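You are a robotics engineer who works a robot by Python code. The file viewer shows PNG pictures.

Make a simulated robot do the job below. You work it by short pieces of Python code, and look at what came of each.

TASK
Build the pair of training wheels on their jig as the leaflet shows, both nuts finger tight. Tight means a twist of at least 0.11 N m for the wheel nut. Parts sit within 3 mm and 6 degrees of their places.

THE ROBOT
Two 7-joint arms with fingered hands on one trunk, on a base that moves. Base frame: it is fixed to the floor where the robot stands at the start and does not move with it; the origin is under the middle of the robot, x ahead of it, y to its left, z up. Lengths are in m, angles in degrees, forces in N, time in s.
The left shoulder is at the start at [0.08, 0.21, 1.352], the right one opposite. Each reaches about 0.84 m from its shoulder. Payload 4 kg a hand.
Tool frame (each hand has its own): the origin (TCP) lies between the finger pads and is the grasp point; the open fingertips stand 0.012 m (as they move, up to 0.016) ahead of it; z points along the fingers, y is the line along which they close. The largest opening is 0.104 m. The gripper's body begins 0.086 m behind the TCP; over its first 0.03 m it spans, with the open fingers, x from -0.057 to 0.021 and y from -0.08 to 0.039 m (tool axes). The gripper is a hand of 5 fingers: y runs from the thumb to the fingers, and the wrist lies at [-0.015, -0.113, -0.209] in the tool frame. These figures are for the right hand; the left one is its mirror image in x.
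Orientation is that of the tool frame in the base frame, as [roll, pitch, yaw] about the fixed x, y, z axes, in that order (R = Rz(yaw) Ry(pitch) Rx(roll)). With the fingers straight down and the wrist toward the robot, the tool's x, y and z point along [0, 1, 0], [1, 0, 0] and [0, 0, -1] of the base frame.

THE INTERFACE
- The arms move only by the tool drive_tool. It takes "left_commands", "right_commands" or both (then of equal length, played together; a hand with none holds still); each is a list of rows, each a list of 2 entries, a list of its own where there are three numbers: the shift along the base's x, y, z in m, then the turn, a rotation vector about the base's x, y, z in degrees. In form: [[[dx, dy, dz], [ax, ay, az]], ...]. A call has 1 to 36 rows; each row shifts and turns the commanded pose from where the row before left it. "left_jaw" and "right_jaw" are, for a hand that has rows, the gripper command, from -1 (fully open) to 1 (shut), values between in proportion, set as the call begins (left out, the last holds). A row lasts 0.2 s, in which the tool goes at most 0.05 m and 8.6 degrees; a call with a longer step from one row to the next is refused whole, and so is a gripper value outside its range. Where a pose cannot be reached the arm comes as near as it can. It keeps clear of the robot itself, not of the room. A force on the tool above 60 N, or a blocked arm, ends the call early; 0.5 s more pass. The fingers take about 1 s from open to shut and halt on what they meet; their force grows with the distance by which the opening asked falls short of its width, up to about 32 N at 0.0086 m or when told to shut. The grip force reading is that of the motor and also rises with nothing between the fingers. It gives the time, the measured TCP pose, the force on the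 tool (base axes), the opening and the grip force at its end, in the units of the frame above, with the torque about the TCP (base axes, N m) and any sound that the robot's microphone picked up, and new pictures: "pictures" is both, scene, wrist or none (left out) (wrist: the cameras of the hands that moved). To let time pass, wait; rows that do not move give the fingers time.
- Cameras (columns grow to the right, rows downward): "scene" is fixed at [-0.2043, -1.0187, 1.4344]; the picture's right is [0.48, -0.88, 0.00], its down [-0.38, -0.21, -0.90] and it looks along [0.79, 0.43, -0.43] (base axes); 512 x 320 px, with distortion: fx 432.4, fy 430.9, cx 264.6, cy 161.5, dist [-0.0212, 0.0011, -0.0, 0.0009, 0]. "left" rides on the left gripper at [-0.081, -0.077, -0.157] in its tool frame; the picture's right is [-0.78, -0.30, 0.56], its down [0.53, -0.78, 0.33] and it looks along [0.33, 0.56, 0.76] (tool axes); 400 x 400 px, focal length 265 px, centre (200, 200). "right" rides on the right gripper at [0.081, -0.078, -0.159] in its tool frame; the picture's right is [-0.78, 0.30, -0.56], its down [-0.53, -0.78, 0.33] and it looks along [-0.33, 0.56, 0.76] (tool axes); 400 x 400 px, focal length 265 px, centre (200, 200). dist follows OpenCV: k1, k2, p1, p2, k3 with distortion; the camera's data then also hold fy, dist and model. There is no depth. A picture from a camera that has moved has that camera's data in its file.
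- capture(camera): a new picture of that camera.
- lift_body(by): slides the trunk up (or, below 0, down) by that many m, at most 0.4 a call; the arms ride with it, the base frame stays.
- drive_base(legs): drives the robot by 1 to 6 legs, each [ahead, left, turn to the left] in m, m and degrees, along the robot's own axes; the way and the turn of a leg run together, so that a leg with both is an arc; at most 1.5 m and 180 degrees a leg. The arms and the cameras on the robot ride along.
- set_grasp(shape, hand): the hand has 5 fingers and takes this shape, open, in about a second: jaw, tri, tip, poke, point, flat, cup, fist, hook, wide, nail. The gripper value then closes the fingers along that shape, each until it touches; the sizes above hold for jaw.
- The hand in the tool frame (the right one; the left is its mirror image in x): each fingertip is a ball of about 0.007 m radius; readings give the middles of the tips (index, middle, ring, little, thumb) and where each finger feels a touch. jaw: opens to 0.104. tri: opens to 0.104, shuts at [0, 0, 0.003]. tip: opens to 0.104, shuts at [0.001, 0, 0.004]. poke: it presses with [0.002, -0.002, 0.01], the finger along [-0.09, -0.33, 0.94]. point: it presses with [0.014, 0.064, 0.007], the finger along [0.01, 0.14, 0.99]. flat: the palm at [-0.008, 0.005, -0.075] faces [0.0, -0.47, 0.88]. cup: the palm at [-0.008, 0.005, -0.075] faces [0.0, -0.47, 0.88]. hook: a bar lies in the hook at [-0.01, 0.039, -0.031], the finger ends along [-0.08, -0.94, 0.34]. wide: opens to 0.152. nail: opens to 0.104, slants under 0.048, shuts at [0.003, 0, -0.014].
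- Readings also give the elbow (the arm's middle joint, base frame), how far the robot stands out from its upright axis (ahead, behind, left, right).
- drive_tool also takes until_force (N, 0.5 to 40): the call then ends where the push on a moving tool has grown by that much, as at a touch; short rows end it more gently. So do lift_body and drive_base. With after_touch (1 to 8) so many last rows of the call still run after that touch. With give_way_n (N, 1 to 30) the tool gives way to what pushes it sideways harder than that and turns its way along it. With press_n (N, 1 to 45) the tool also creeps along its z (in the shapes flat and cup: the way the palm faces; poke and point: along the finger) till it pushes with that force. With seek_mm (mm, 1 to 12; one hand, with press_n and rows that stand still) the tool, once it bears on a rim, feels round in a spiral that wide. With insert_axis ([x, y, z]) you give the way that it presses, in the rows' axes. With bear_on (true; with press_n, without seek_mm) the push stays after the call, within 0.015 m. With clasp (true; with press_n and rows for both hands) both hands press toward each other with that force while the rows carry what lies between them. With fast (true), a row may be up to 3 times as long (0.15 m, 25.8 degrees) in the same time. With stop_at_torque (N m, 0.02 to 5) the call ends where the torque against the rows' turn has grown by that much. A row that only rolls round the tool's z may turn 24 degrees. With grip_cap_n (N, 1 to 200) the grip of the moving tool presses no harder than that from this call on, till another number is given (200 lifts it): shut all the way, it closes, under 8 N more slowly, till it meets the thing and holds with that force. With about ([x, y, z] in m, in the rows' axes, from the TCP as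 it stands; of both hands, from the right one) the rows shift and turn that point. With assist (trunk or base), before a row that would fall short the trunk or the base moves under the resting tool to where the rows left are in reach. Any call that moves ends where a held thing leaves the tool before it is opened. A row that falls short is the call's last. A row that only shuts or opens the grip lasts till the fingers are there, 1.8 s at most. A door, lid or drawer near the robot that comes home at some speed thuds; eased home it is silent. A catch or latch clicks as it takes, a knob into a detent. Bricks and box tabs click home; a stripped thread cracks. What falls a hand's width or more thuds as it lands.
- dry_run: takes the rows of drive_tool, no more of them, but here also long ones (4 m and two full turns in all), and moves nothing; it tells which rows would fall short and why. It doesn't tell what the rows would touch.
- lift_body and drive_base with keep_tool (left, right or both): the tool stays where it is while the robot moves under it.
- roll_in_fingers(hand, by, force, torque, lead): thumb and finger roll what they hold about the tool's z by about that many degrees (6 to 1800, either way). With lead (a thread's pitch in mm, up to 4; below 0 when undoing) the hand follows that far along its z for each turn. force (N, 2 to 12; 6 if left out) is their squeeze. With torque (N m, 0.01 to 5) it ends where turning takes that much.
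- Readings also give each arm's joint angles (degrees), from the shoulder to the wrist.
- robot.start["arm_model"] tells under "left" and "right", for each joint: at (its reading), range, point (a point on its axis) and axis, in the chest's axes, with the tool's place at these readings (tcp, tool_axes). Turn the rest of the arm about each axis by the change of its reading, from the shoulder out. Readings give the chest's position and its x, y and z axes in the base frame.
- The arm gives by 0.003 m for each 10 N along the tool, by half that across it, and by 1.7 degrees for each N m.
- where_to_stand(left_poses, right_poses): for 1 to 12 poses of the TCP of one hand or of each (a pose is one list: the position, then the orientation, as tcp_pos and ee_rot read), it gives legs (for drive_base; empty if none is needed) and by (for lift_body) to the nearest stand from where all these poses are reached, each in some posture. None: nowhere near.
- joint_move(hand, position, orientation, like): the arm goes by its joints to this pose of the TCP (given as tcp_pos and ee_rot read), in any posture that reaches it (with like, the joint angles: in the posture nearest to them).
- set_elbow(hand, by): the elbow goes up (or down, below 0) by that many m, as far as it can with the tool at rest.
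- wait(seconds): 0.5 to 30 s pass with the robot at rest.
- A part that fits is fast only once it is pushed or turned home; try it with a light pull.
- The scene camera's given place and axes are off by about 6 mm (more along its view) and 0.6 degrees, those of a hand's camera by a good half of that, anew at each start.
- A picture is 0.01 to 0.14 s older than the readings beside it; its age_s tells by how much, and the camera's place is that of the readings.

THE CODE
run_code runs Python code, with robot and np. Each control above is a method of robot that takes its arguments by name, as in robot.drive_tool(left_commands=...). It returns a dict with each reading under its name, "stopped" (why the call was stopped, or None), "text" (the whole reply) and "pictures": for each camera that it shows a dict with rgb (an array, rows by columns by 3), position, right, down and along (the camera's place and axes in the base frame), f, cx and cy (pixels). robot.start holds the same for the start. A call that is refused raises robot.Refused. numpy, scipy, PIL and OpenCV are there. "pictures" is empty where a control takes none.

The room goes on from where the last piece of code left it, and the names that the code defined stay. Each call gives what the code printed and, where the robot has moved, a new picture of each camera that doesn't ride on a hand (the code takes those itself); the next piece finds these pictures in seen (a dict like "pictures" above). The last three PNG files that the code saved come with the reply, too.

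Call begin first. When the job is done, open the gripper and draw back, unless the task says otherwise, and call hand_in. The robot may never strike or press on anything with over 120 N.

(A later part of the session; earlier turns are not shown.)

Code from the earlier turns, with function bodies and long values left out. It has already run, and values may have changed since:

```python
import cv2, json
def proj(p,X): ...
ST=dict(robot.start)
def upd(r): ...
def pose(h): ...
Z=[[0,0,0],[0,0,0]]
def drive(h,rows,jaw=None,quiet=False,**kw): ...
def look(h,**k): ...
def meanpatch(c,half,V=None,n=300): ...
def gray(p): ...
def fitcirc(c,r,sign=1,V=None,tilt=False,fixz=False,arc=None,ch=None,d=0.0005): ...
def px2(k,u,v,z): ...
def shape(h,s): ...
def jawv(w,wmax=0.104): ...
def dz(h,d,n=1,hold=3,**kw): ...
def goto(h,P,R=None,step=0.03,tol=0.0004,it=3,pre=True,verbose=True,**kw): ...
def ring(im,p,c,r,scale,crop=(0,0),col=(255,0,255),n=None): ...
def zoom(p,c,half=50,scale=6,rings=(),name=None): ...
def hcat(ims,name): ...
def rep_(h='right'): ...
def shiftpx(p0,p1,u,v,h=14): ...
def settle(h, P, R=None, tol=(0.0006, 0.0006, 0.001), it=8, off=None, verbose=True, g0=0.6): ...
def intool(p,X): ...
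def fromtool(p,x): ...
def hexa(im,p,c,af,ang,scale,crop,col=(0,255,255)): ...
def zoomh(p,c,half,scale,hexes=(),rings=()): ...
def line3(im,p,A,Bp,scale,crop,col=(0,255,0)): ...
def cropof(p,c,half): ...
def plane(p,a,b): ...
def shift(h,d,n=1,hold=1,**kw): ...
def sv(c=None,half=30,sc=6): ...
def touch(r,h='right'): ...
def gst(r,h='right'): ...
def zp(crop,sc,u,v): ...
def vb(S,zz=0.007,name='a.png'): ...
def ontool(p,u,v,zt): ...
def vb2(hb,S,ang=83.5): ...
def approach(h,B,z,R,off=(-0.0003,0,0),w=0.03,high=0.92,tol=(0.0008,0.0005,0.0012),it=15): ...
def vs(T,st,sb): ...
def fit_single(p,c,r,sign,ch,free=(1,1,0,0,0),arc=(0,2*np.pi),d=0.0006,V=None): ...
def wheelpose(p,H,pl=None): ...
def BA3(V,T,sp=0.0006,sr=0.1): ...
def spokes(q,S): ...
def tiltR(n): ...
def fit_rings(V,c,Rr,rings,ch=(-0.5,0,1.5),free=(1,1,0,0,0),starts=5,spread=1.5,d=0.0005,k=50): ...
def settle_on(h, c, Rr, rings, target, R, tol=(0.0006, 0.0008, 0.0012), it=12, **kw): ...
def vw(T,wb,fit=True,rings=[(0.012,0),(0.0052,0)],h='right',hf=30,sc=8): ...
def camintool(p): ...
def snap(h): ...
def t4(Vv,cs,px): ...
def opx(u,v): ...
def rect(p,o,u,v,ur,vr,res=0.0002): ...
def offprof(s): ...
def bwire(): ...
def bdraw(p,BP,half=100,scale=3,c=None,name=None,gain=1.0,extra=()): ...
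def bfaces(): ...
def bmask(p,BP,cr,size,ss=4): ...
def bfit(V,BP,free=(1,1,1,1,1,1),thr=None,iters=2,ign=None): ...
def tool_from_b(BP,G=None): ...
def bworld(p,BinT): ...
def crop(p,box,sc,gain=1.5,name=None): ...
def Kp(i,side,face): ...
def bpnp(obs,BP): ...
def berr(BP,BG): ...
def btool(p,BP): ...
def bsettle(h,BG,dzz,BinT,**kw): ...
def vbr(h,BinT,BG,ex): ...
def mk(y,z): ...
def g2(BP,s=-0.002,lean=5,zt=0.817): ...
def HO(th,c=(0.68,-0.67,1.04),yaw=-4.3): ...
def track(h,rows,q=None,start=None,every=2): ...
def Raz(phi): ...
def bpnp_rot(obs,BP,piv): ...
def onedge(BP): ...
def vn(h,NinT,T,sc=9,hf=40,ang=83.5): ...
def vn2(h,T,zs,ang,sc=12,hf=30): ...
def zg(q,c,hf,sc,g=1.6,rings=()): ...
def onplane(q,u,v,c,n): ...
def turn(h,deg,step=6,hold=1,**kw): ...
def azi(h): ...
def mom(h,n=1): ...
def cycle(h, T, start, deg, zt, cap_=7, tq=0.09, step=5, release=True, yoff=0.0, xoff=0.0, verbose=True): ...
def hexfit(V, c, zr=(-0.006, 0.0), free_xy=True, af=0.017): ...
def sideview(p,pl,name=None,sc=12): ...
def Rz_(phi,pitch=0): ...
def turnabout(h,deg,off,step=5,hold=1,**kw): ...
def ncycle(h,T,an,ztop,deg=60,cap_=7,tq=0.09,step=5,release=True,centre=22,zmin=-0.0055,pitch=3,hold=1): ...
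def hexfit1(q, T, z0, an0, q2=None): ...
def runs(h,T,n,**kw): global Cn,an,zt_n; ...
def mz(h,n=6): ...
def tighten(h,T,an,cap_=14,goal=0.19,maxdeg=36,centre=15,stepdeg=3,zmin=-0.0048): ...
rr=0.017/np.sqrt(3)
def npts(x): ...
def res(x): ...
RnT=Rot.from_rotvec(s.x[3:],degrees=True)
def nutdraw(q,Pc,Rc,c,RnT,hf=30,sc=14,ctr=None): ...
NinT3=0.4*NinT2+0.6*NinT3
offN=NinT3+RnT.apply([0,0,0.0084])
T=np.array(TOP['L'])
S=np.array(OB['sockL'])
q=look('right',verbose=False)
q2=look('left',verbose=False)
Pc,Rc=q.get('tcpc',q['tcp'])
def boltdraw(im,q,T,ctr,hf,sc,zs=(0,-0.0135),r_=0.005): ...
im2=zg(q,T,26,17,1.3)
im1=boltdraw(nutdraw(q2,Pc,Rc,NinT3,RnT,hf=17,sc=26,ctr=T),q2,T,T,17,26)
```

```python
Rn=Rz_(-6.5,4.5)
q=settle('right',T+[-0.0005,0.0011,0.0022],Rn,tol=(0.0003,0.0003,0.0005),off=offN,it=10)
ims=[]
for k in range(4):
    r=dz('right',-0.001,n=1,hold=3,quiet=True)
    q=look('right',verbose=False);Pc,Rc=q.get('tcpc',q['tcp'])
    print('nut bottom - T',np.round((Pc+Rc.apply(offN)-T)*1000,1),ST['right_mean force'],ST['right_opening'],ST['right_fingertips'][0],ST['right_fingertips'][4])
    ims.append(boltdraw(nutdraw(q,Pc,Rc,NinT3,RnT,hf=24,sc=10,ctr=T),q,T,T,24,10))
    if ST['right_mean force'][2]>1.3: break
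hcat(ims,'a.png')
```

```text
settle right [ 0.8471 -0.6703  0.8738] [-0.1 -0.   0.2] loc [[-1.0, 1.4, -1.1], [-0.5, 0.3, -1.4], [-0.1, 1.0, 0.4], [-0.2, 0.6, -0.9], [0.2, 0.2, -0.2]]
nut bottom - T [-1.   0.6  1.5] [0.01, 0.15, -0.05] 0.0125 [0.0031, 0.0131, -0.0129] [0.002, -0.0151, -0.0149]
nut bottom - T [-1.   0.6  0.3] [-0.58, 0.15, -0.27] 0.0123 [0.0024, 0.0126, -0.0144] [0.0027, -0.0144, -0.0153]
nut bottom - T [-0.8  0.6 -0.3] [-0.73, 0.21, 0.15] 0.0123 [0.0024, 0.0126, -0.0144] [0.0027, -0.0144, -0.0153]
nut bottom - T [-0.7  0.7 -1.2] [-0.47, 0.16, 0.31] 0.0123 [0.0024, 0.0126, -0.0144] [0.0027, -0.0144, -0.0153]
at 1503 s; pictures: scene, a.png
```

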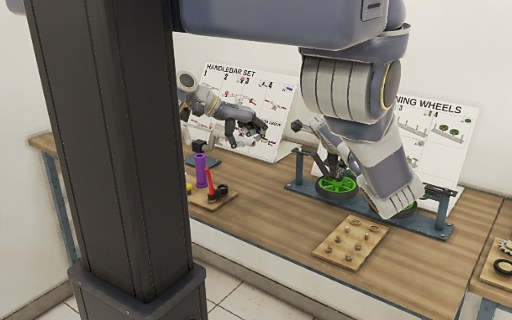

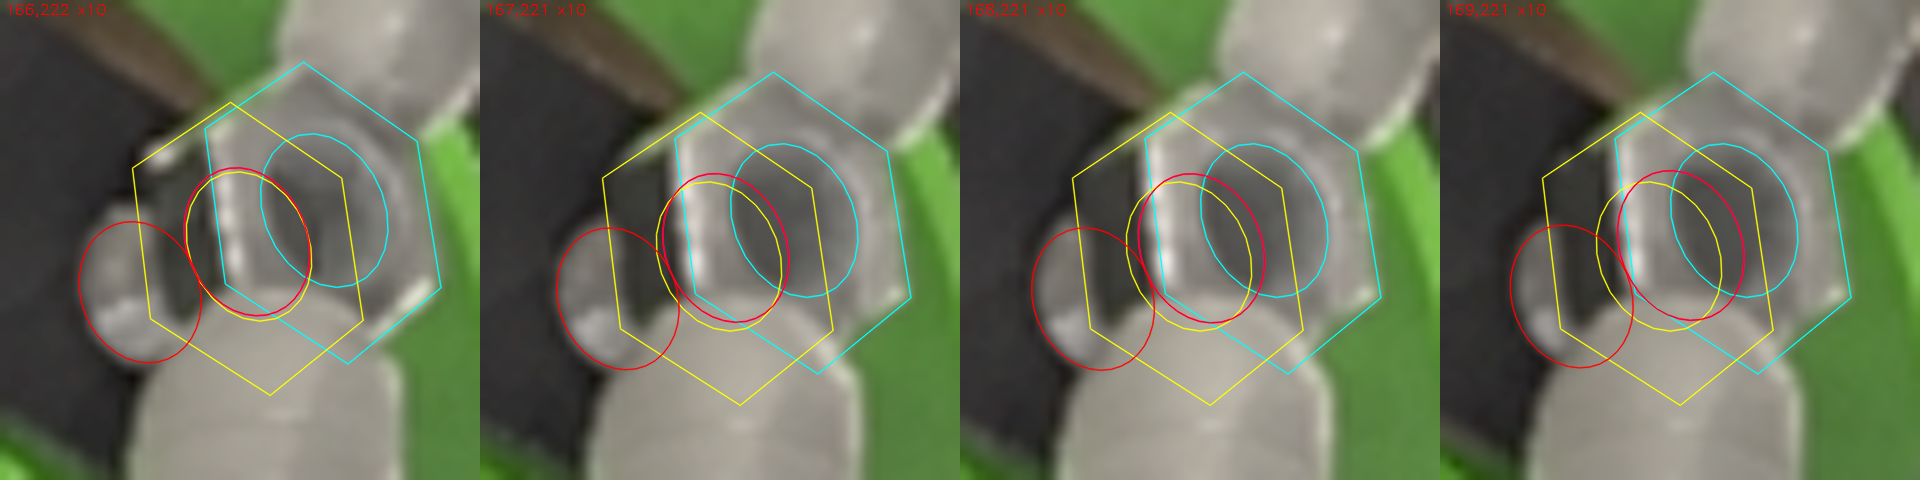

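```python
ims=[]
for k in range(8):
    F=np.array(ST['right_mean force']);d=[float(np.clip(F[0],-1,1)*0.0004),float(np.clip(F[1],-1,1)*0.0004),-0.001]
    r=drive('right',[[d,[0,0,0]]]+[Z]*3,quiet=True)
    q=look('right',verbose=False);Pc,Rc=q.get('tcpc',q['tcp'])
    print('nut bottom - T',np.round((Pc+Rc.apply(offN)-T)*1000,1),ST['right_mean force'],ST['right_opening'],ST['right_fingertips'][0],ST['right_fingertips'][4])
    ims.append(boltdraw(nutdraw(q,Pc,Rc,NinT3,RnT,hf=24,sc=10,ctr=T),q,T,T,24,10))
    if ST['right_mean force'][2]>1.2: break
hcat(ims[-4:],'a.png')
```

```text
nut bottom - T [-0.4  1.1 -2.6] [-0.17, 0.07, 0.35] 0.0123 [0.0024, 0.0126, -0.0144] [0.0027, -0.0144, -0.0153]
nut bottom - T [-0.7  1.1 -3.3] [-0.5, -0.24, 0.15] 0.0123 [0.0024, 0.0126, -0.0144] [0.0027, -0.0144, -0.0153]
nut bottom - T [-0.5  1.2 -4.2] [-0.39, -0.07, -0.46] 0.0122 [0.0024, 0.0126, -0.0144] [0.0027, -0.0144, -0.0153]
nut bottom - T [-0.3  1.1 -5. ] [-0.84, -0.25, 0.29] 0.0122 [0.0024, 0.0126, -0.0144] [0.0027, -0.0144, -0.0153]
nut bottom - T [-1.3  1.3 -5.9] [-0.38, -0.43, 0.8] 0.0123 [0.0025, 0.0135, -0.0133] [0.0027, -0.0144, -0.0153]
nut bottom - T [-1.5  1.8 -6. ] [-0.23, -0.22, 1.1] 0.0122 [0.0025, 0.0135, -0.0133] [0.0027, -0.0144, -0.0153]
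nut bottom - T [-1.7  1.4 -6.7] [-0.11, 0.4, 3.12] 0.0126 [0.0025, 0.0135, -0.0133] [0.0027, -0.0144, -0.0153]
at 1510 s; pictures: scene, a.png
```

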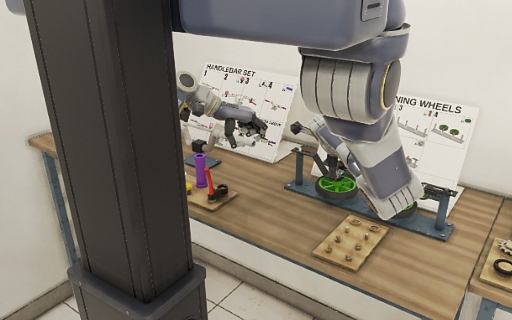

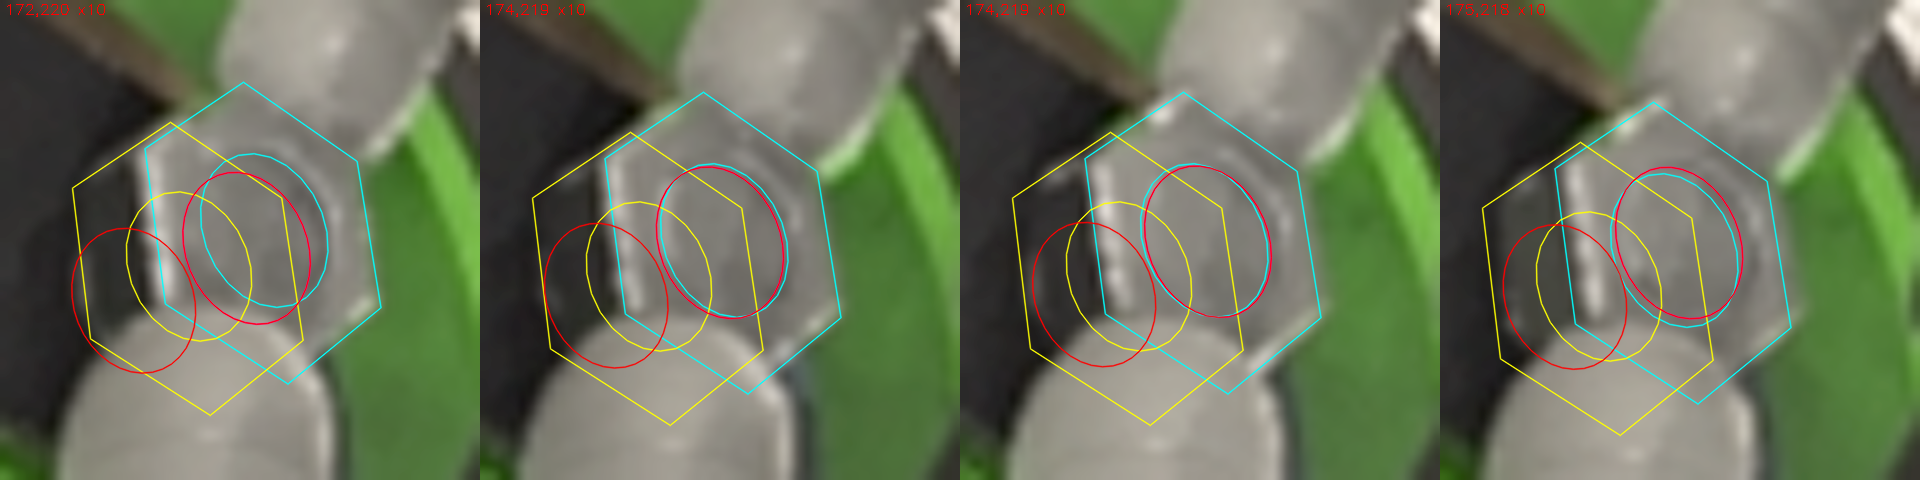

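```python
offA=Rc.inv().apply(T-Pc);print(offA,azi('right'))
r=turnabout('right',-40,offA,step=4,hold=2,stop_at_torque=0.08);gst(r)
q=look('right',verbose=False)
i1=zg(q,T-[0,0,0.003],30,14,1.3,[(T,0.005)])
r=drive('right',[Z]*3,jaw=jawv(0.027));gst(r)
q=look('right',verbose=False)
zt_n=0.001;Cn,an=hexfit1(q,T,zt_n,azi('right')-30)
hcat([i1,zoomh(q,T-[0,0,0.003],30,14,[(Cn,0.017,an)],[(T,0.005)])],'a.png')
```

```text
[ 0.0038 -0.0005 -0.0159] -6.707519033909437
right t=1512.3 pos [ 0.843  -0.6696  0.8638] rot [175.7, -0.1, 43.5] F [0.1, 0.1, 2.1] M [-0.03, -0.01, 0.05] open 0.0131 grip 5.7
   > left_mean force: [-0.04, 0.21, -0.36]
   > right_mean force: [0.7, 0.18, 2.35]
   > right_touch: [[0.0013, 0.008, -0.0114], -, -, -, [0.0024, -0.0087, -0.0125]]
   > right joints allow a turn about the tool's z of: [20.0, -140.0]
  t 1512.3 open 0.0131 grip 5.7 tips [0.0028, 0.0134, -0.0145] [0.0025, -0.0151, -0.0156] ['right_touch: [[0.0013, 0.008, -0.0114], -, -, -, [0.0024, -0.0087, -0.0125]]'] ['right_mean force: [0.7, 0.18, 2.35]']
right t=1514.0 pos [ 0.8435 -0.67    0.8636] rot [175.7, 0.0, 43.5] F [0.2, -0.2, -0.3] M [-0.02, -0.05, 0.01] open 0.0268 grip 0.0
   > left_mean force: [-0.05, 0.19, 0.01]
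   > right_mean force: [0.22, 0.13, 0.68]
   > right joints allow a turn about the tool's z of: [20.0, -140.0]
  t 1514.0 open 0.0268 grip 0.0 tips [0.002, 0.0214, -0.013] [0.0022, -0.0227, -0.0156] [] ['right_mean force: [0.22, 0.13, 0.68]']
   hex xy [0.2 0.7] az -12.3 score 0.72
at 1514 s; pictures: scene, a.png
```

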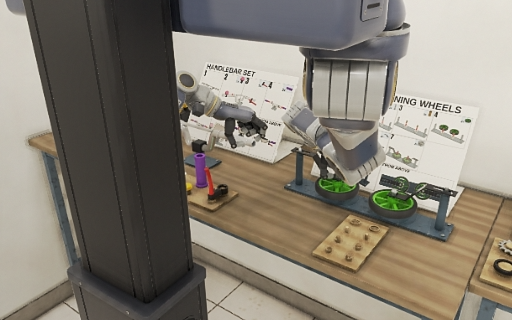

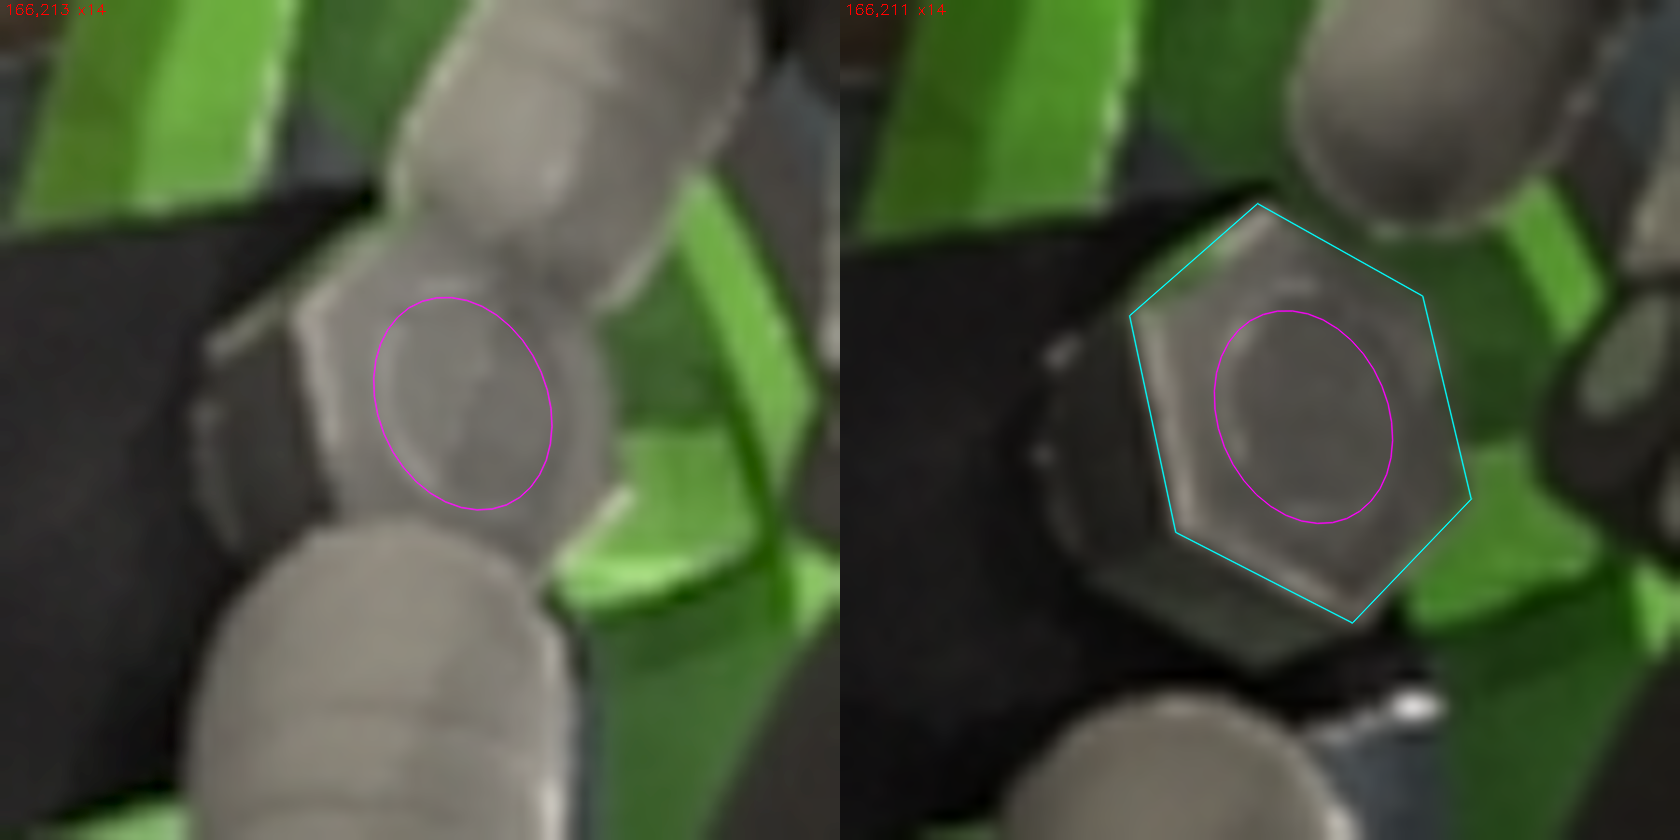

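```python
zt_n=0.0005
st=runs('right',T,6,zmin=-0.005,tq=0.08,centre=20);print(st)
```

```text
az 18 pinch-T [-0.1 -0.2 -1.4] open 0.0117 tips [  3.6  12.5 -13.5] [  2.9 -14.6 -15. ] F [0.39, 0.02, 0.47] | turned 60.2 Mz -0.01 F [0.6, -1.1, -0.3] open 0.0113 tips [  3.6  12.5 -13.5] [  1.6 -14.8 -15.5]
   hex xy [0.2 0.6] az -6.4 score 0.76
az 24 pinch-T [ 0.  -0.1 -0.9] open 0.0125 tips [  3.6  13.4 -13.6] [  3.3 -15.3 -15.2] F [0.16, 0.03, -0.26] | turned 59.9 Mz 0.02 F [0.4, -0.2, 0.1] open 0.0122 tips [  3.5  12.6 -12.6] [  2.4 -15.3 -15.1]
   hex xy [-0.   0.5] az -6.1 score 0.82
az 24 pinch-T [ 0.1 -0.  -1.2] open 0.0114 tips [  2.6  12.9 -13.8] [  2.5 -15.4 -14.6] F [0.21, 0.11, 0.41] | turned 60.0 Mz 0.03 F [0.6, -0.4, 0.3] open 0.0115 tips [  2.6  12.9 -13.8] [  2.5 -15.4 -14.6]
   hex xy [-0.   0.4] az -4.5 score 0.77
az 25 pinch-T [-0.1  0.  -1.6] open 0.0114 tips [  2.6  13.5 -12.9] [  3.5 -15.9 -14.7] F [0.24, -0.1, 0.32] | turned 59.8 Mz 0.02 F [-0.5, -1.2, 0.8] open 0.0111 tips [  2.6  13.5 -12.9] [  1.6 -14.9 -14.3]
   hex xy [0.1 0.7] az -2.7 score 0.75
az 27 pinch-T [ 0.1  0.2 -2. ] open 0.0118 tips [  3.   12.6 -12.8] [  2.6 -15.  -14.7] F [0.04, 0.26, 0.08] | turned 60.0 Mz 0.04 F [0.1, -0.5, 0.0] open 0.0115 tips [  3.   12.6 -12.8] [  2.1 -14.9 -15.8]
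   hex xy [-0.2  0.7] az 1.0 score 0.77
az 31 pinch-T [ 0.5  0.1 -2.2] open 0.0113 tips [  3.6  12.6 -12.8] [  3.5 -14.  -15. ] F [0.34, 0.02, 0.26] | turned 60.0 Mz 0.03 F [0.2, 0.0, -0.6] open 0.0107 tips [  3.6  12.6 -12.8] [  3.5 -14.  -15. ]
   hex xy [0.2 0.4] az 1.4 score 0.77
nut top est -0.001
None
at 1575 s; pictures: scene, c.png
```

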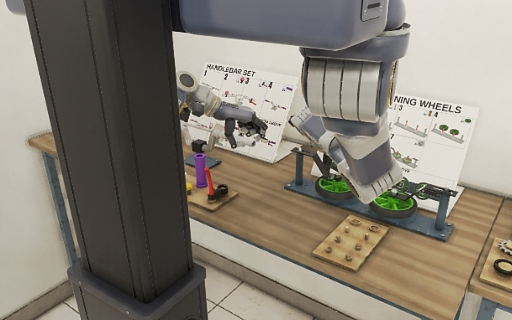

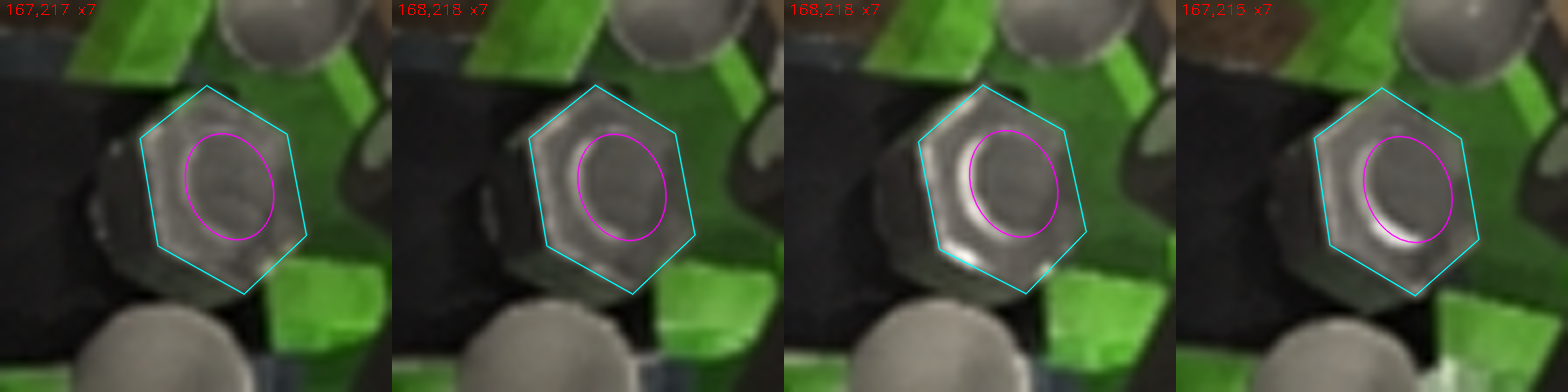

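```python
zt_n-=0.0003
st=runs('right',T,7,zmin=-0.005,tq=0.08,centre=20);print(st)
```

```text
az 31 pinch-T [-0.4 -0.1 -2.9] open 0.0111 tips [  3.4  13.3 -13. ] [  2.9 -15.5 -13.9] F [0.46, 0.14, 0.15] | turned 60.1 Mz -0.03 F [-0.4, 0.0, -0.7] open 0.0107 tips [  3.4  13.3 -13. ] [  2.9 -15.5 -13.9]
   hex xy [0.  0.3] az 2.0 score 0.78
az 32 pinch-T [ 0.2  0.  -2.7] open 0.0113 tips [  2.7  12.2 -13.8] [  3.1 -15.  -14.8] F [0.3, 0.01, 0.07] | turned 59.7 Mz -0.02 F [-0.4, 0.0, 0.0] open 0.0107 tips [  2.4  12.7 -13.7] [  2.  -14.8 -16. ]
   hex xy [-0.   0.4] az 4.7 score 0.77
az 35 pinch-T [-0.1 -0.3 -3.4] open 0.0113 tips [  3.4  12.7 -13.3] [  2.8 -15.2 -15.5] F [0.53, 0.18, 0.27] | turned 59.9 Mz -0.03 F [-0.4, -0.1, 0.1] open 0.0106 tips [  3.4  12.7 -13.3] [  1.9 -14.5 -15.3]
   hex xy [-0.1  0.2] az 8.0 score 0.78
az 38 pinch-T [-0.   0.  -3.7] open 0.0111 tips [  3.1  13.  -13.1] [  3.5 -14.6 -15.9] F [0.26, 0.09, -0.05] | turned 59.9 Mz 0.02 F [1.3, -0.7, 0.9] open 0.0113 tips [  3.1  13.  -13.1] [  1.6 -15.1 -15.4]
   hex xy [0.  0.2] az 9.5 score 0.79
az 40 pinch-T [-0.2 -0.2 -3.7] open 0.0118 tips [  2.5  12.4 -13. ] [  2.3 -14.7 -14.3] F [0.43, 0.03, 0.37] | turned 59.9 Mz 0.06 F [0.0, -0.2, -0.2] open 0.0111 tips [  4.3  13.2 -12.1] [  1.4 -14.5 -14.7]
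   hex xy [ 0. -0.] az 14.2 score 0.81
az 44 pinch-T [ 0.  -0.1 -3.6] open 0.0114 tips [  3.5  13.  -12.3] [  2.6 -14.3 -14.8] F [0.11, 0.14, 0.29] | turned 59.9 Mz 0.01 F [2.0, 0.6, 1.6] open 0.0117 tips [  3.5  13.  -12.3] [  2.  -14.8 -14.5]
   hex xy [-0.3  0.1] az 14.2 score 0.76
az 44 pinch-T [ 0.2  0.4 -4.1] open 0.0118 tips [  3.5  13.  -13.6] [  2.8 -15.2 -14.8] F [-0.02, 0.08, 0.22] | turned 59.7 Mz 0.03 F [0.0, -1.2, 2.0] open 0.0119 tips [  3.5  13.  -13.6] [  1.9 -15.2 -14.8]
   hex xy [0.3 0.3] az 16.0 score 0.77
nut top est -0.0030500000000000006
None
at 1656 s; pictures: scene, c.png
```

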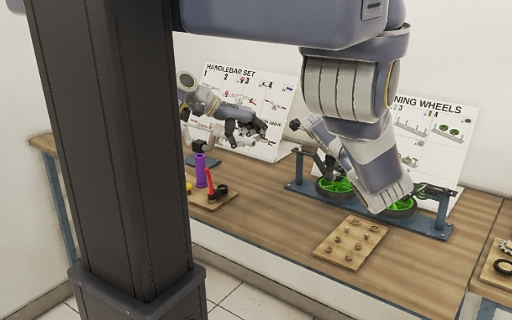

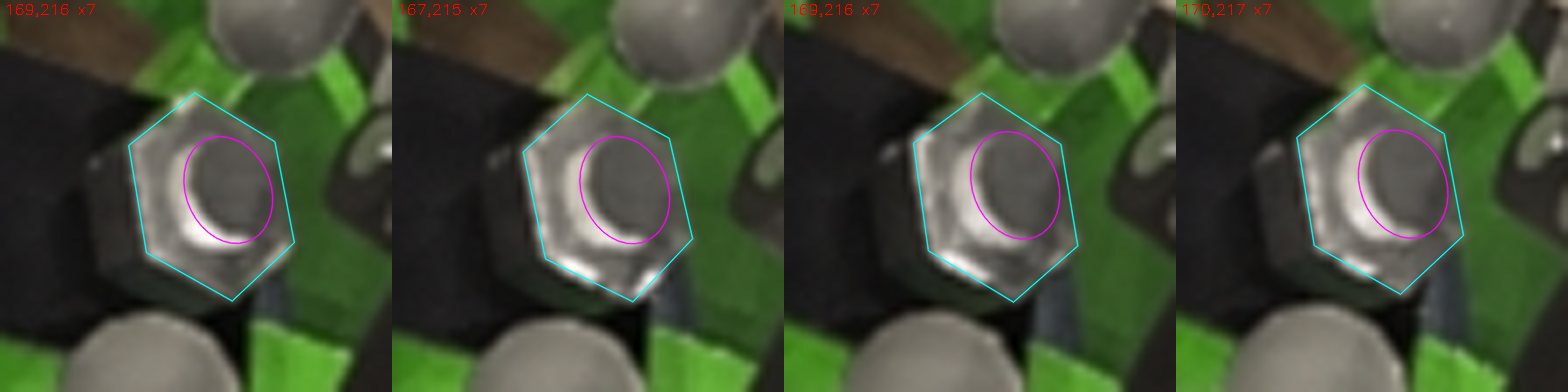

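```python
st=ncycle('right',T,an,zt_n+0.0003,deg=84,zmin=-0.0046,tq=0.08,centre=25,hold=3);print(st,ST['right_mean force'])
if not st:
    q=look('right',verbose=False);zt_n-=0.00035;Cn,an=hexfit1(q,T,zt_n,an-24)
    st=runs('right',T,3,zmin=-0.0046,tq=0.08,centre=22);print(st)
```

```text
az 46 pinch-T [-0.4 -0.1 -4.2] open 0.0120 tips [  2.5  13.5 -12.9] [  2.8 -14.4 -14.8] F [0.33, 0.14, 0.38] | turned 84.1 Mz -0.01 F [-1.3, -0.9, -0.1] open 0.0124 tips [  2.5  13.5 -12.9] [  2.8 -14.4 -14.8]
None [-0.15, -0.16, 0.08]
   hex xy [0.1 0. ] az -5.7 score 0.79
az 24 pinch-T [-0.3 -0.2 -5. ] open 0.0114 tips [  2.6  13.3 -12.4] [  3.2 -14.2 -15.6] F [0.44, 0.04, 0.18] | turned 60.1 Mz 0.02 F [-1.3, -0.7, -0.5] open 0.0114 tips [  2.6  13.3 -12.4] [  2.  -15.5 -15.2]
   hex xy [0.  0.3] az -1.5 score 0.80
az 28 pinch-T [-0.4  0.3 -4.3] open 0.0126 tips [  3.   13.6 -13.4] [  3.3 -14.8 -14.5] F [0.16, 0.08, 0.27] | turned 59.7 Mz -0.01 F [1.8, 0.5, -0.2] open 0.0116 tips [  3.   13.6 -13.4] [  2.  -15.3 -14.5]
   hex xy [-0.1  0.2] az -0.0 score 0.80
az 30 pinch-T [-0.1 -0.1 -4.3] open 0.0124 tips [  3.2  13.3 -13. ] [  4.1 -14.6 -14.9] F [0.39, 0.06, 0.1] | turned 59.8 Mz 0.04 F [0.3, 0.0, 0.5] open 0.0117 tips [  3.   13.8 -12.5] [  4.1 -14.6 -14.9]
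   hex xy [0.  0.3] az 1.2 score 0.81
nut top est -0.004150000000000001
None
at 1698 s; pictures: scene, c.png
```

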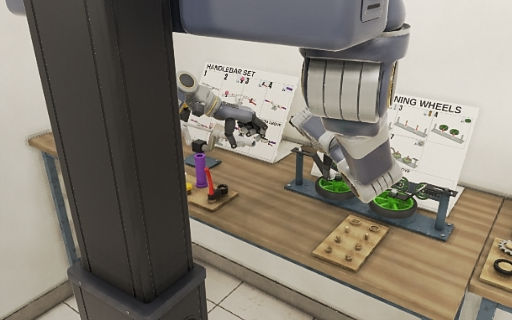

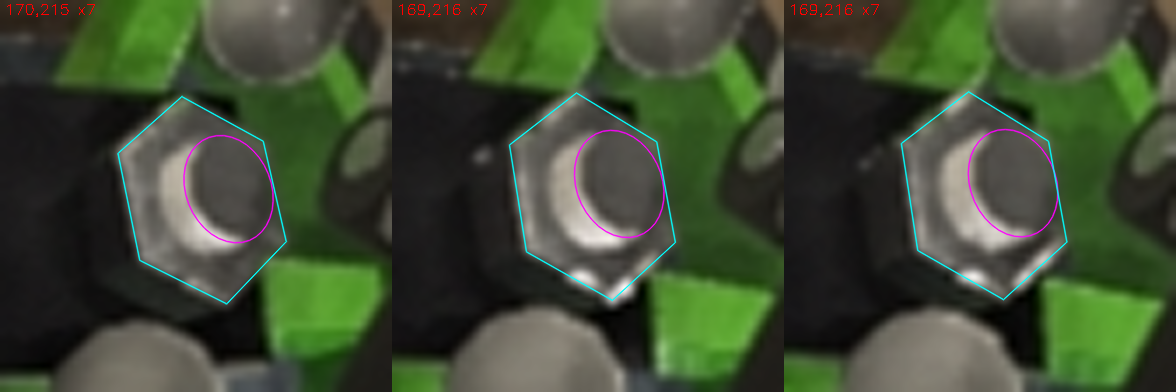

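```python
st=runs('right',T,4,zmin=-0.005,tq=0.08,centre=22,hold=3);print(st,ST['right_mean force'],ST['right_opening'])
```

```text
az 31 pinch-T [-0.5  0.1 -5.1] open 0.0116 tips [  3.2  13.  -12.8] [  3.2 -14.9 -15.3] F [0.17, -0.13, 0.06] | turned 60.0 Mz 0.04 F [-0.7, -0.2, 1.9] open 0.0115 tips [  3.2  13.  -12.8] [  2.3 -15.4 -14.4]
   hex xy [-0.2  0.2] az 4.7 score 0.82
az 35 pinch-T [ 0.3  0.1 -4.9] open 0.0121 tips [  2.9  13.1 -13.8] [  3.3 -15.2 -15.3] F [0.07, -0.16, 0.25] | turned 60.0 Mz 0.01 F [-0.3, -0.8, 2.1] open 0.0120 tips [  2.9  13.1 -13.8] [  2.1 -15.2 -15.4]
   hex xy [0.1 0.2] az 8.3 score 0.82
az 38 pinch-T [ 0.   0.1 -4.7] open 0.0110 tips [  3.5  11.6 -13.3] [  2.8 -14.9 -15.3] F [0.4, -0.07, 0.52] | turned 60.1 Mz 0.00 F [1.0, -2.3, -0.3] open 0.0105 tips [  3.5  11.6 -13.3] [  1.3 -14.9 -15.7]
   hex xy [-0.2 -0.1] az 10.5 score 0.80
right t=1746.4 pos [ 0.8462 -0.6678  0.8617] rot [177.1, 0.1, 73.9] F [-0.6, 0.0, 0.2] M [0.03, -0.01, 0.09] open 0.0109 grip 7.2 STOP: stopped in row 12 (right hand): the torque grew by the amount asked; the commanded pose is now the measured one
   > right_touch: [[0.0008, 0.0077, -0.0095], -, -, -, [0.0038, -0.01, -0.0112]]
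   > right joints allow a turn about the tool's z of: [50.0, -110.0]
   > stopped in row 12 (right hand): the torque grew by the amount asked; the commanded pose is now the measured one
az 41 pinch-T [ 0.3 -0.  -5.3] open 0.0114 tips [  2.1  12.8 -12.9] [  2.9 -15.  -14.6] F [0.31, 0.37, 0.04] | turned 56.6 Mz 0.09 F [-0.6, 0.0, 0.2] open 0.0109 tips [  2.5  12.7 -12.2] [  2.2 -15.4 -16.1]
stop stopped in row 12 (right hand): the torque grew by the amount asked; the commanded pose is now the measured one
nut top est -0.004900000000000002
stop stopped in row 12 (right hand): the torque grew by the amount asked; the commanded pose is now the measured one [0.31, 0.37, 0.04] 0.0109
at 1746 s; pictures: scene, c.png
```

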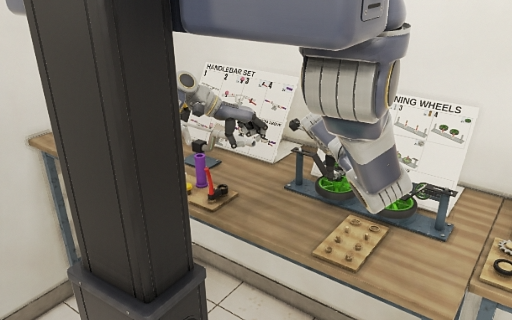

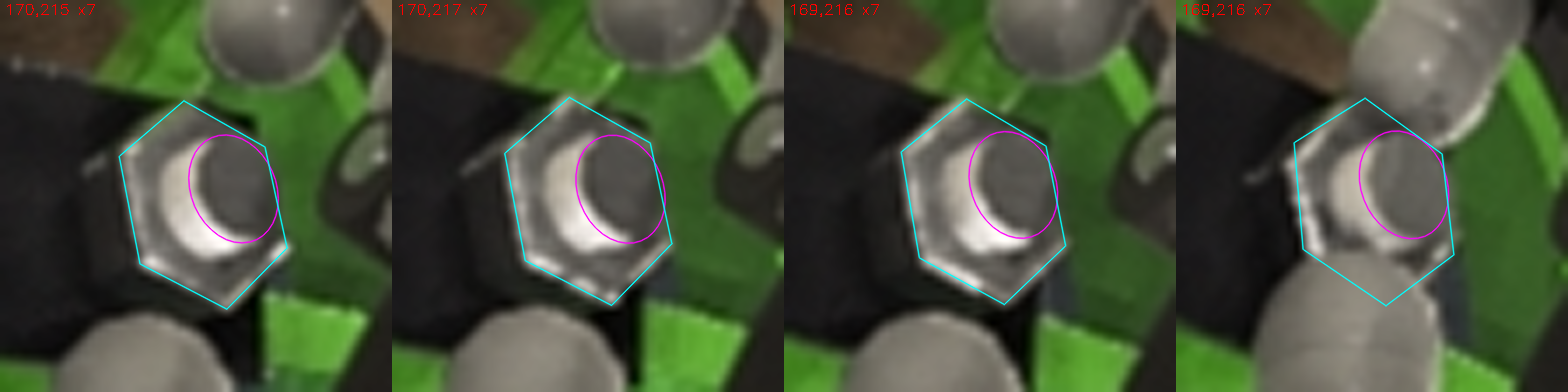

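```python
mz('right',4)
r=drive('right',[Z]*3,jaw=jawv(0.027),quiet=True)
mz('right',6)
q=look('right',verbose=False);zt_n=-0.0051;Cn,an=hexfit1(q,T,zt_n,an+5)
q2=look('left',verbose=False)
hcat([zoomh(q,T-[0,0,0.005],30,14,[(Cn,0.017,an)],[(T,0.005)]),zg(q2,T-[0,0,0.01],42,10,1.3,[(T,0.005),(S+[0,0,0.025],0.0516)])],'a.png')
```

```text
M mean [0.02  0.015 0.088] Mz [0.09 0.12 0.09 0.05] F [-0.41 -1.58  0.07] open 0.0109 grip 7.1 [0.0025, 0.0127, -0.0122] [0.0022, -0.0154, -0.0161]
  M mean [-0.002 -0.013 -0.003] Mz [ 0.01 -0.02 -0.02  0.   -0.01  0.02] F [-0.16 -0.08 -0.02] open 0.0271 grip 0.0 [0.0015, 0.0212, -0.0136] [0.0019, -0.0224, -0.0152]
   hex xy [ 0.2 -0.3] az 25.1 score 0.79
at 1753 s; pictures: scene, a.png
```

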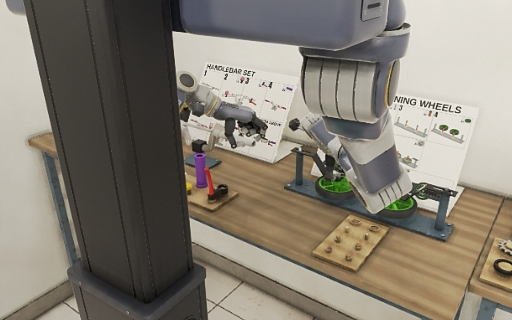

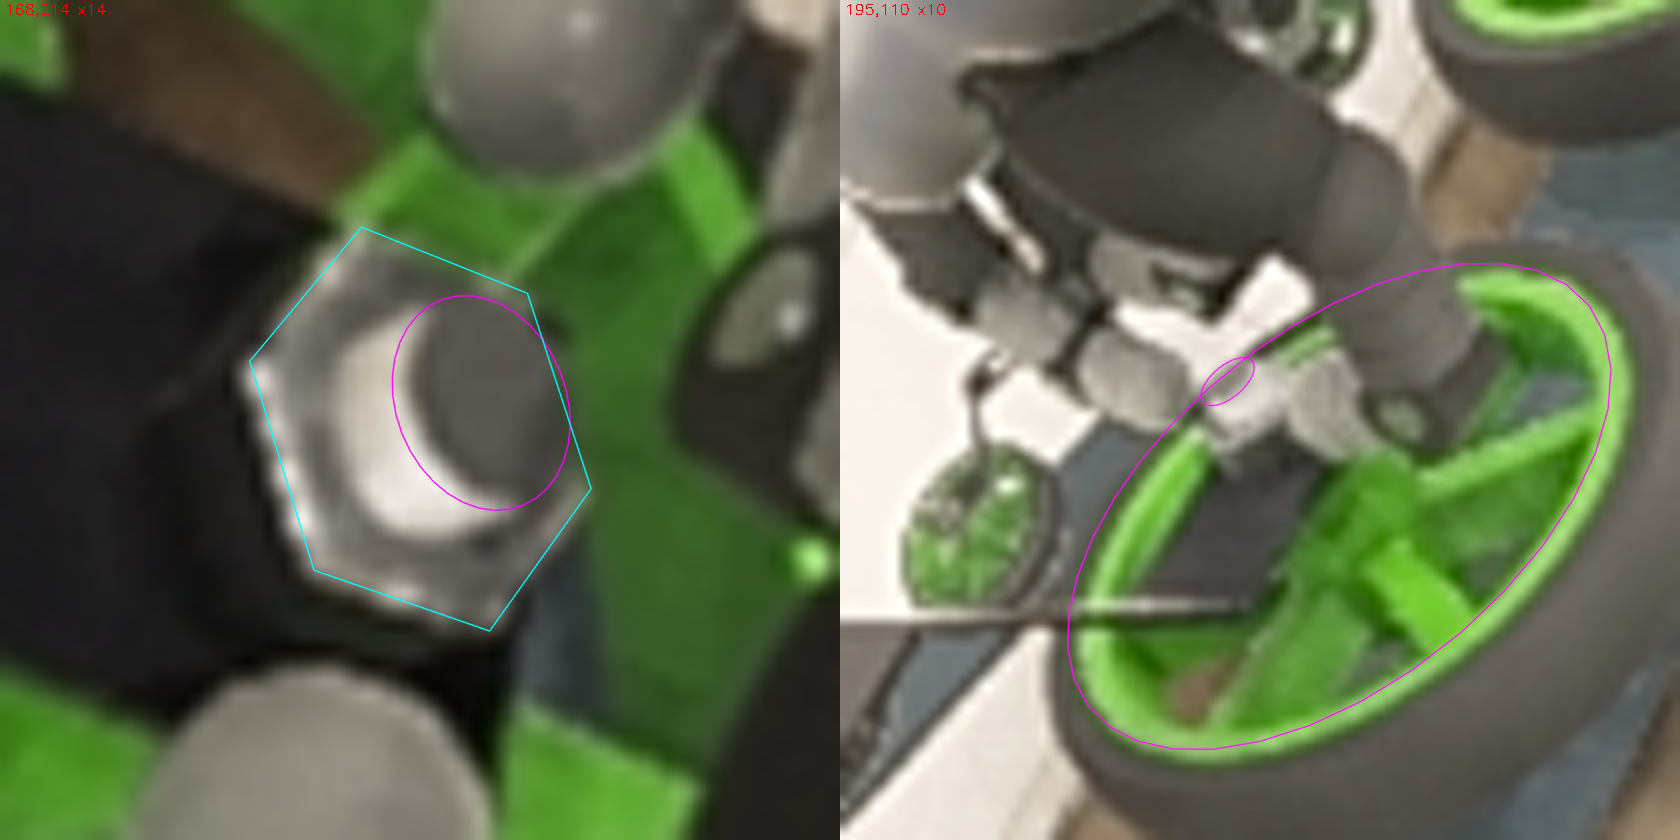

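```python
st=tighten('right',T,an,cap_=14,goal=0.15,maxdeg=40,centre=0,zmin=-0.0048);print(st,ST['right_opening'],azi('right'))
q=look('right',verbose=False)
if ST['right_opening']>0.02: Cn,an=hexfit1(q,T,zt_n,an-25)
q2=look('left',verbose=False)
hcat([zoomh(q,T-[0,0,0.005],30,14,[(Cn,0.017,an)],[(T,0.005)]),zg(q2,T-[0,0,0.01],42,10,1.3,[(T,0.005),(S+[0,0,0.025],0.0516)])],'a.png')
```

```text
az -5 pinch-T [ 0.1 -0.3 -4.8] open 0.0098 tips [  6.4  11.8 -13. ] [  2.8 -14.6 -15.4] F [0.29, -0.4, 0.67] | turned 2.9 Mz -0.01 F [1.0, -2.5, 0.5] open 0.0097 tips [  6.9  12.3 -13.2] [  1.8 -14.6 -13. ]
5.7 deg Mz 0.077 [0.07, 0.06, 0.1] [0.98, -3.9, 1.57] x 6.9 3.1 0.0098 []
9.2 deg Mz 0.080 [0.07, 0.08, 0.09] [-0.46, -3.49, 0.89] x 5.4 5.0 0.0102 []
11.8 deg Mz 0.087 [0.11, 0.05, 0.1] [0.25, -2.47, 0.27] x 3.2 4.8 0.0099 []
14.9 deg Mz 0.073 [0.11, 0.12, -0.01] [-0.64, -0.99, 0.07] x 5.7 5.2 0.0098 []
18.1 deg Mz 0.023 [0.02, 0.05, 0.0] [0.03, -3.18, 1.16] x 7.7 3.9 0.0094 []
None 0.0271 -22.80524077525297
   hex xy [0.  0.1] az 13.8 score 0.79
at 1771 s; pictures: scene, a.png
```

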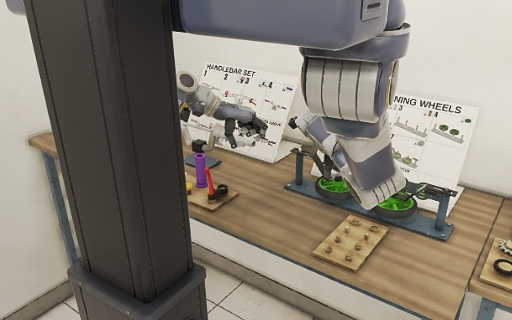

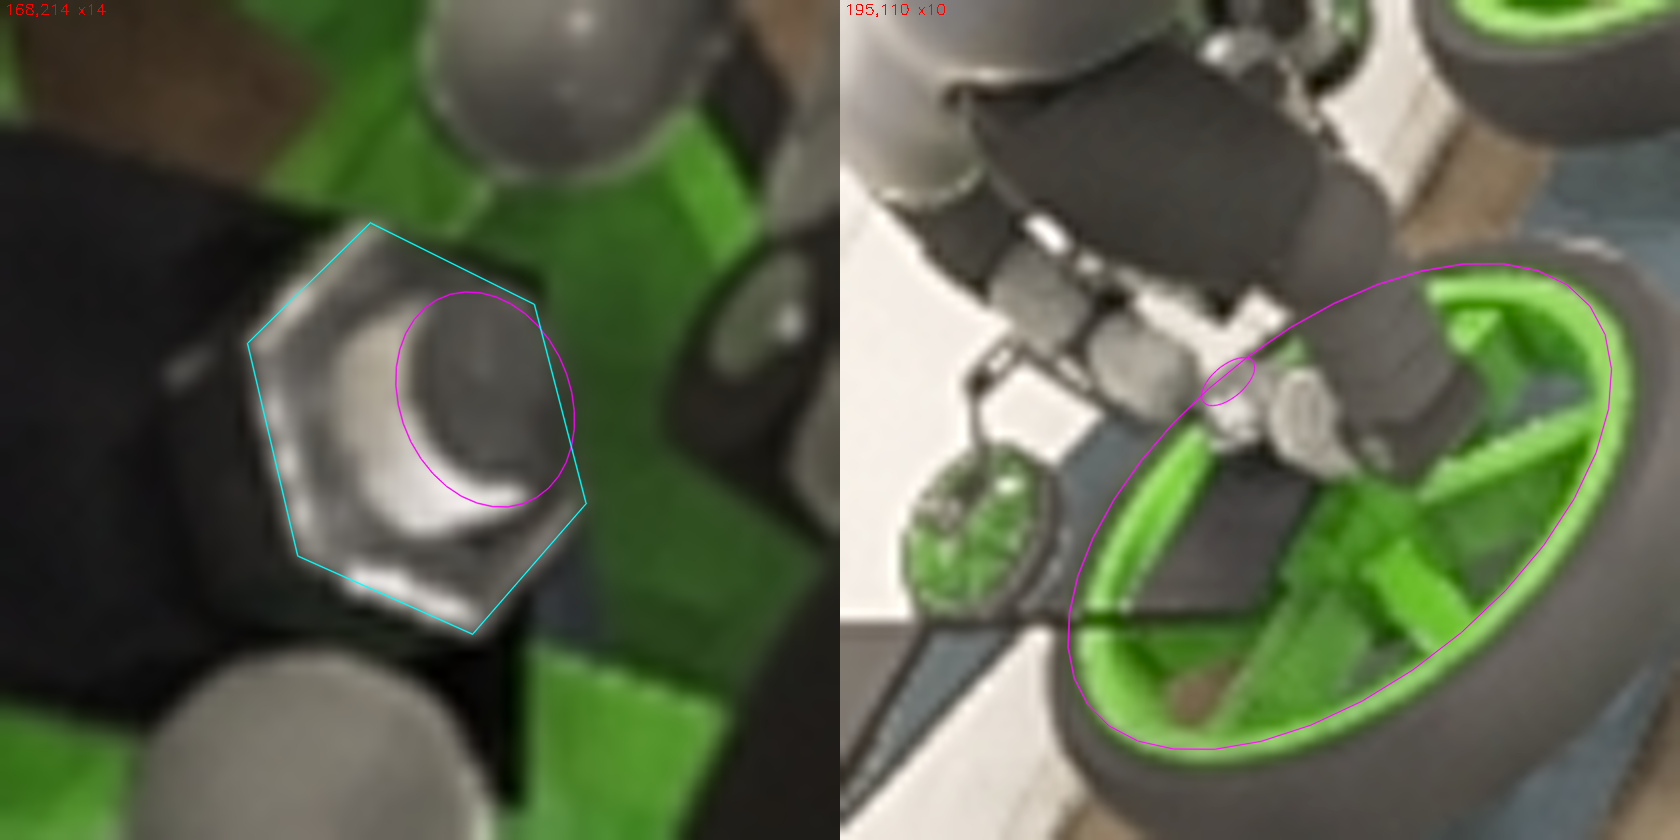

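```python
def fm(h,n=2):
    v=[]
    for i in range(n): upd(robot.wait(seconds=0.5));v.append(ST[h+'_moment']+ST[h+'_mean force'])
    v=np.array(v);return v[:,2].mean(),v[:,3:].mean(0),v[:,2]
def tighten2(h,T,an,cap_=14,goal=0.19,maxdeg=36,centre=0,stepdeg=3,zmin=-0.005,dx=0.0,omin=0.0078,grip=True):
    m_=-1 if h=='left' else 1;off=np.array([(0.0027+dx)*m_,-0.0007,-0.0135])
    if grip:
        start=centre+((an+30-centre+30)%60-30);back=start-azi(h)
        if abs(back)>1:
            n=int(np.ceil(abs(back)/10));ab=[float(x) for x in pose(h)[1].apply(off)]
            r=drive(h,[[[0,0,0.002],[0,0,0]]]+[[[0,0,0],[0,0,back/n]]]*n,quiet=True,about=ab)
        q=settle(h,T+[0,0,zmin],Rz_(start,3),tol=(0.0004,0.0004,0.0004),off=off,verbose=False,it=12)
        print('az %.0f pinch-T'%start,np.round((fromtool(q,off)-T)*1000,1))
        for c in [7]+[c for c in (11,14,17,20) if c<cap_]+([cap_] if cap_>7 else []):
            r=drive(h,[Z]*3,jaw=1,grip_cap_n=c,quiet=True);tp=np.array(ST[h+'_fingertips'])*1000;F=np.array(ST[h+'_mean force'])
            print('  cap',c,'open',ST[h+'_opening'],'tips',tp[0],tp[4],'F',F)
            if ST[h+'_opening']<omin: return 'bad grip'
            if np.linalg.norm(F[:2])>0.8: r=drive(h,[[[float(np.clip(F[0]*0.0002,-0.0007,0.0007)),float(np.clip(F[1]*0.0002,-0.0007,0.0007)),0],[0,0,0]],Z,Z],quiet=True)
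    a0=azi(h);F=np.array(ST[h+'_mean force'])
    while a0-azi(h)<maxdeg:
        q=look(h,verbose=False);Pc,Rc=q.get('tcpc',q['tcp']);ab=T-Pc;ab[2]=0.0135
        d=np.clip(F[:2]*0.00015,-0.0005,0.0005) if np.linalg.norm(F[:2])>0.7 else np.zeros(2)
        r=drive(h,[[[float(d[0]/stepdeg),float(d[1]/stepdeg),0],[0,0,-1]]]*stepdeg+[Z],about=[float(x) for x in ab],quiet=True,stop_at_torque=0.15)
        m,F,v=fm(h,3);tp=np.array(ST[h+'_fingertips'])*1000
        print('%.1f deg Mz %.3f'%(a0-azi(h),m),v,np.round(F,1),'tips',tp[0],tp[4],ST[h+'_opening'],'z %.1f'%((fromtool(q,off)-T)[2]*1000),[l for l in r['text'].split('\n') if 'sound' in l or 'heard' in l])
        if m>goal: return 'goal'
        if r['stopped'] or ST[h+'_opening']<omin or abs(tp[0,0]-off[0]*1000)>5.5 or abs(tp[4,0]-off[0]*1000)>5.5 or np.linalg.norm(F[:2])>6: return 'check'
    return 'maxdeg'
st=tighten2('right',T,an,cap_=14,goal=0.15,maxdeg=30,centre=0,dx=0.0008);print(st,azi('right'))
q=look('right',verbose=False);q2=look('left',verbose=False)
hcat([zoomh(q,T-[0,0,0.005],30,14,[],[(T,0.005)]),zg(q2,T-[0,0,0.01],42,10,1.3,[(T,0.005),(S+[0,0,0.025],0.0516)])],'a.png')
```

```text
az -16 pinch-T [ 0.2 -0.4 -4.9]
  cap 7 open 0.0115 tips [  3.2  13.  -13.6] [  2.6 -15.  -14.8] F [-0.16 -0.13  0.37]
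  cap 11 open 0.0108 tips [  3.8  12.3 -13.3] [  2.6 -15.  -14.8] F [-0.16 -0.99  1.06]
  cap 14 open 0.0108 tips [  3.   13.3 -12.5] [  2.2 -14.3 -15.2] F [ 0.58 -1.95  2.03]
3.1 deg Mz 0.043 [0.02 0.06 0.05] [ 0.1 -0.4  0.2] tips [  3.   13.3 -12.5] [  2.2 -14.3 -15.2] 0.0109 z -4.6 []
6.0 deg Mz 0.060 [0.05 0.08 0.05] [-0.2 -0.5  0.1] tips [  3.   13.3 -12.5] [  2.  -15.1 -14.4] 0.0109 z -4.5 []
9.0 deg Mz 0.147 [0.16 0.12 0.16] [-0.5 -0.8  1.2] tips [  3.   13.3 -12.5] [  2.  -15.1 -14.4] 0.0109 z -4.6 []
12.1 deg Mz 0.123 [0.1  0.13 0.14] [-0.4 -0.8  0. ] tips [  3.   13.3 -12.5] [  2.  -15.1 -14.4] 0.0109 z -4.5 []
15.0 deg Mz 0.137 [0.12 0.15 0.14] [-1.  -1.7  1.2] tips [  3.   13.3 -12.5] [  2.  -15.1 -14.4] 0.011 z -4.0 []
18.1 deg Mz 0.140 [0.13 0.12 0.17] [-0.9 -1.3  2. ] tips [  3.   13.3 -12.5] [  2.  -15.1 -14.4] 0.011 z -4.5 []
20.8 deg Mz 0.150 [0.13 0.19 0.13] [-0.7 -1.1  2.1] tips [  3.   13.3 -12.5] [  2.  -15.1 -14.4] 0.0111 z -4.7 []
23.9 deg Mz 0.143 [0.15 0.14 0.14] [-0.4  1.7 -0.1] tips [  3.   13.3 -12.5] [  2.2 -14.7 -15.3] 0.011 z -5.0 []
26.9 deg Mz 0.147 [0.12 0.16 0.16] [-0.2  0.7 -0.1] tips [  3.   13.3 -12.5] [  2.2 -14.7 -15.3] 0.011 z -4.6 []
30.0 deg Mz 0.167 [0.18 0.14 0.18] [-1.  -1.1  2.1] tips [  3.   13.3 -12.5] [  2.6 -15.  -14.6] 0.0111 z -4.5 []
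goal -46.222363289127095
at 1809 s; pictures: scene, a.png
```

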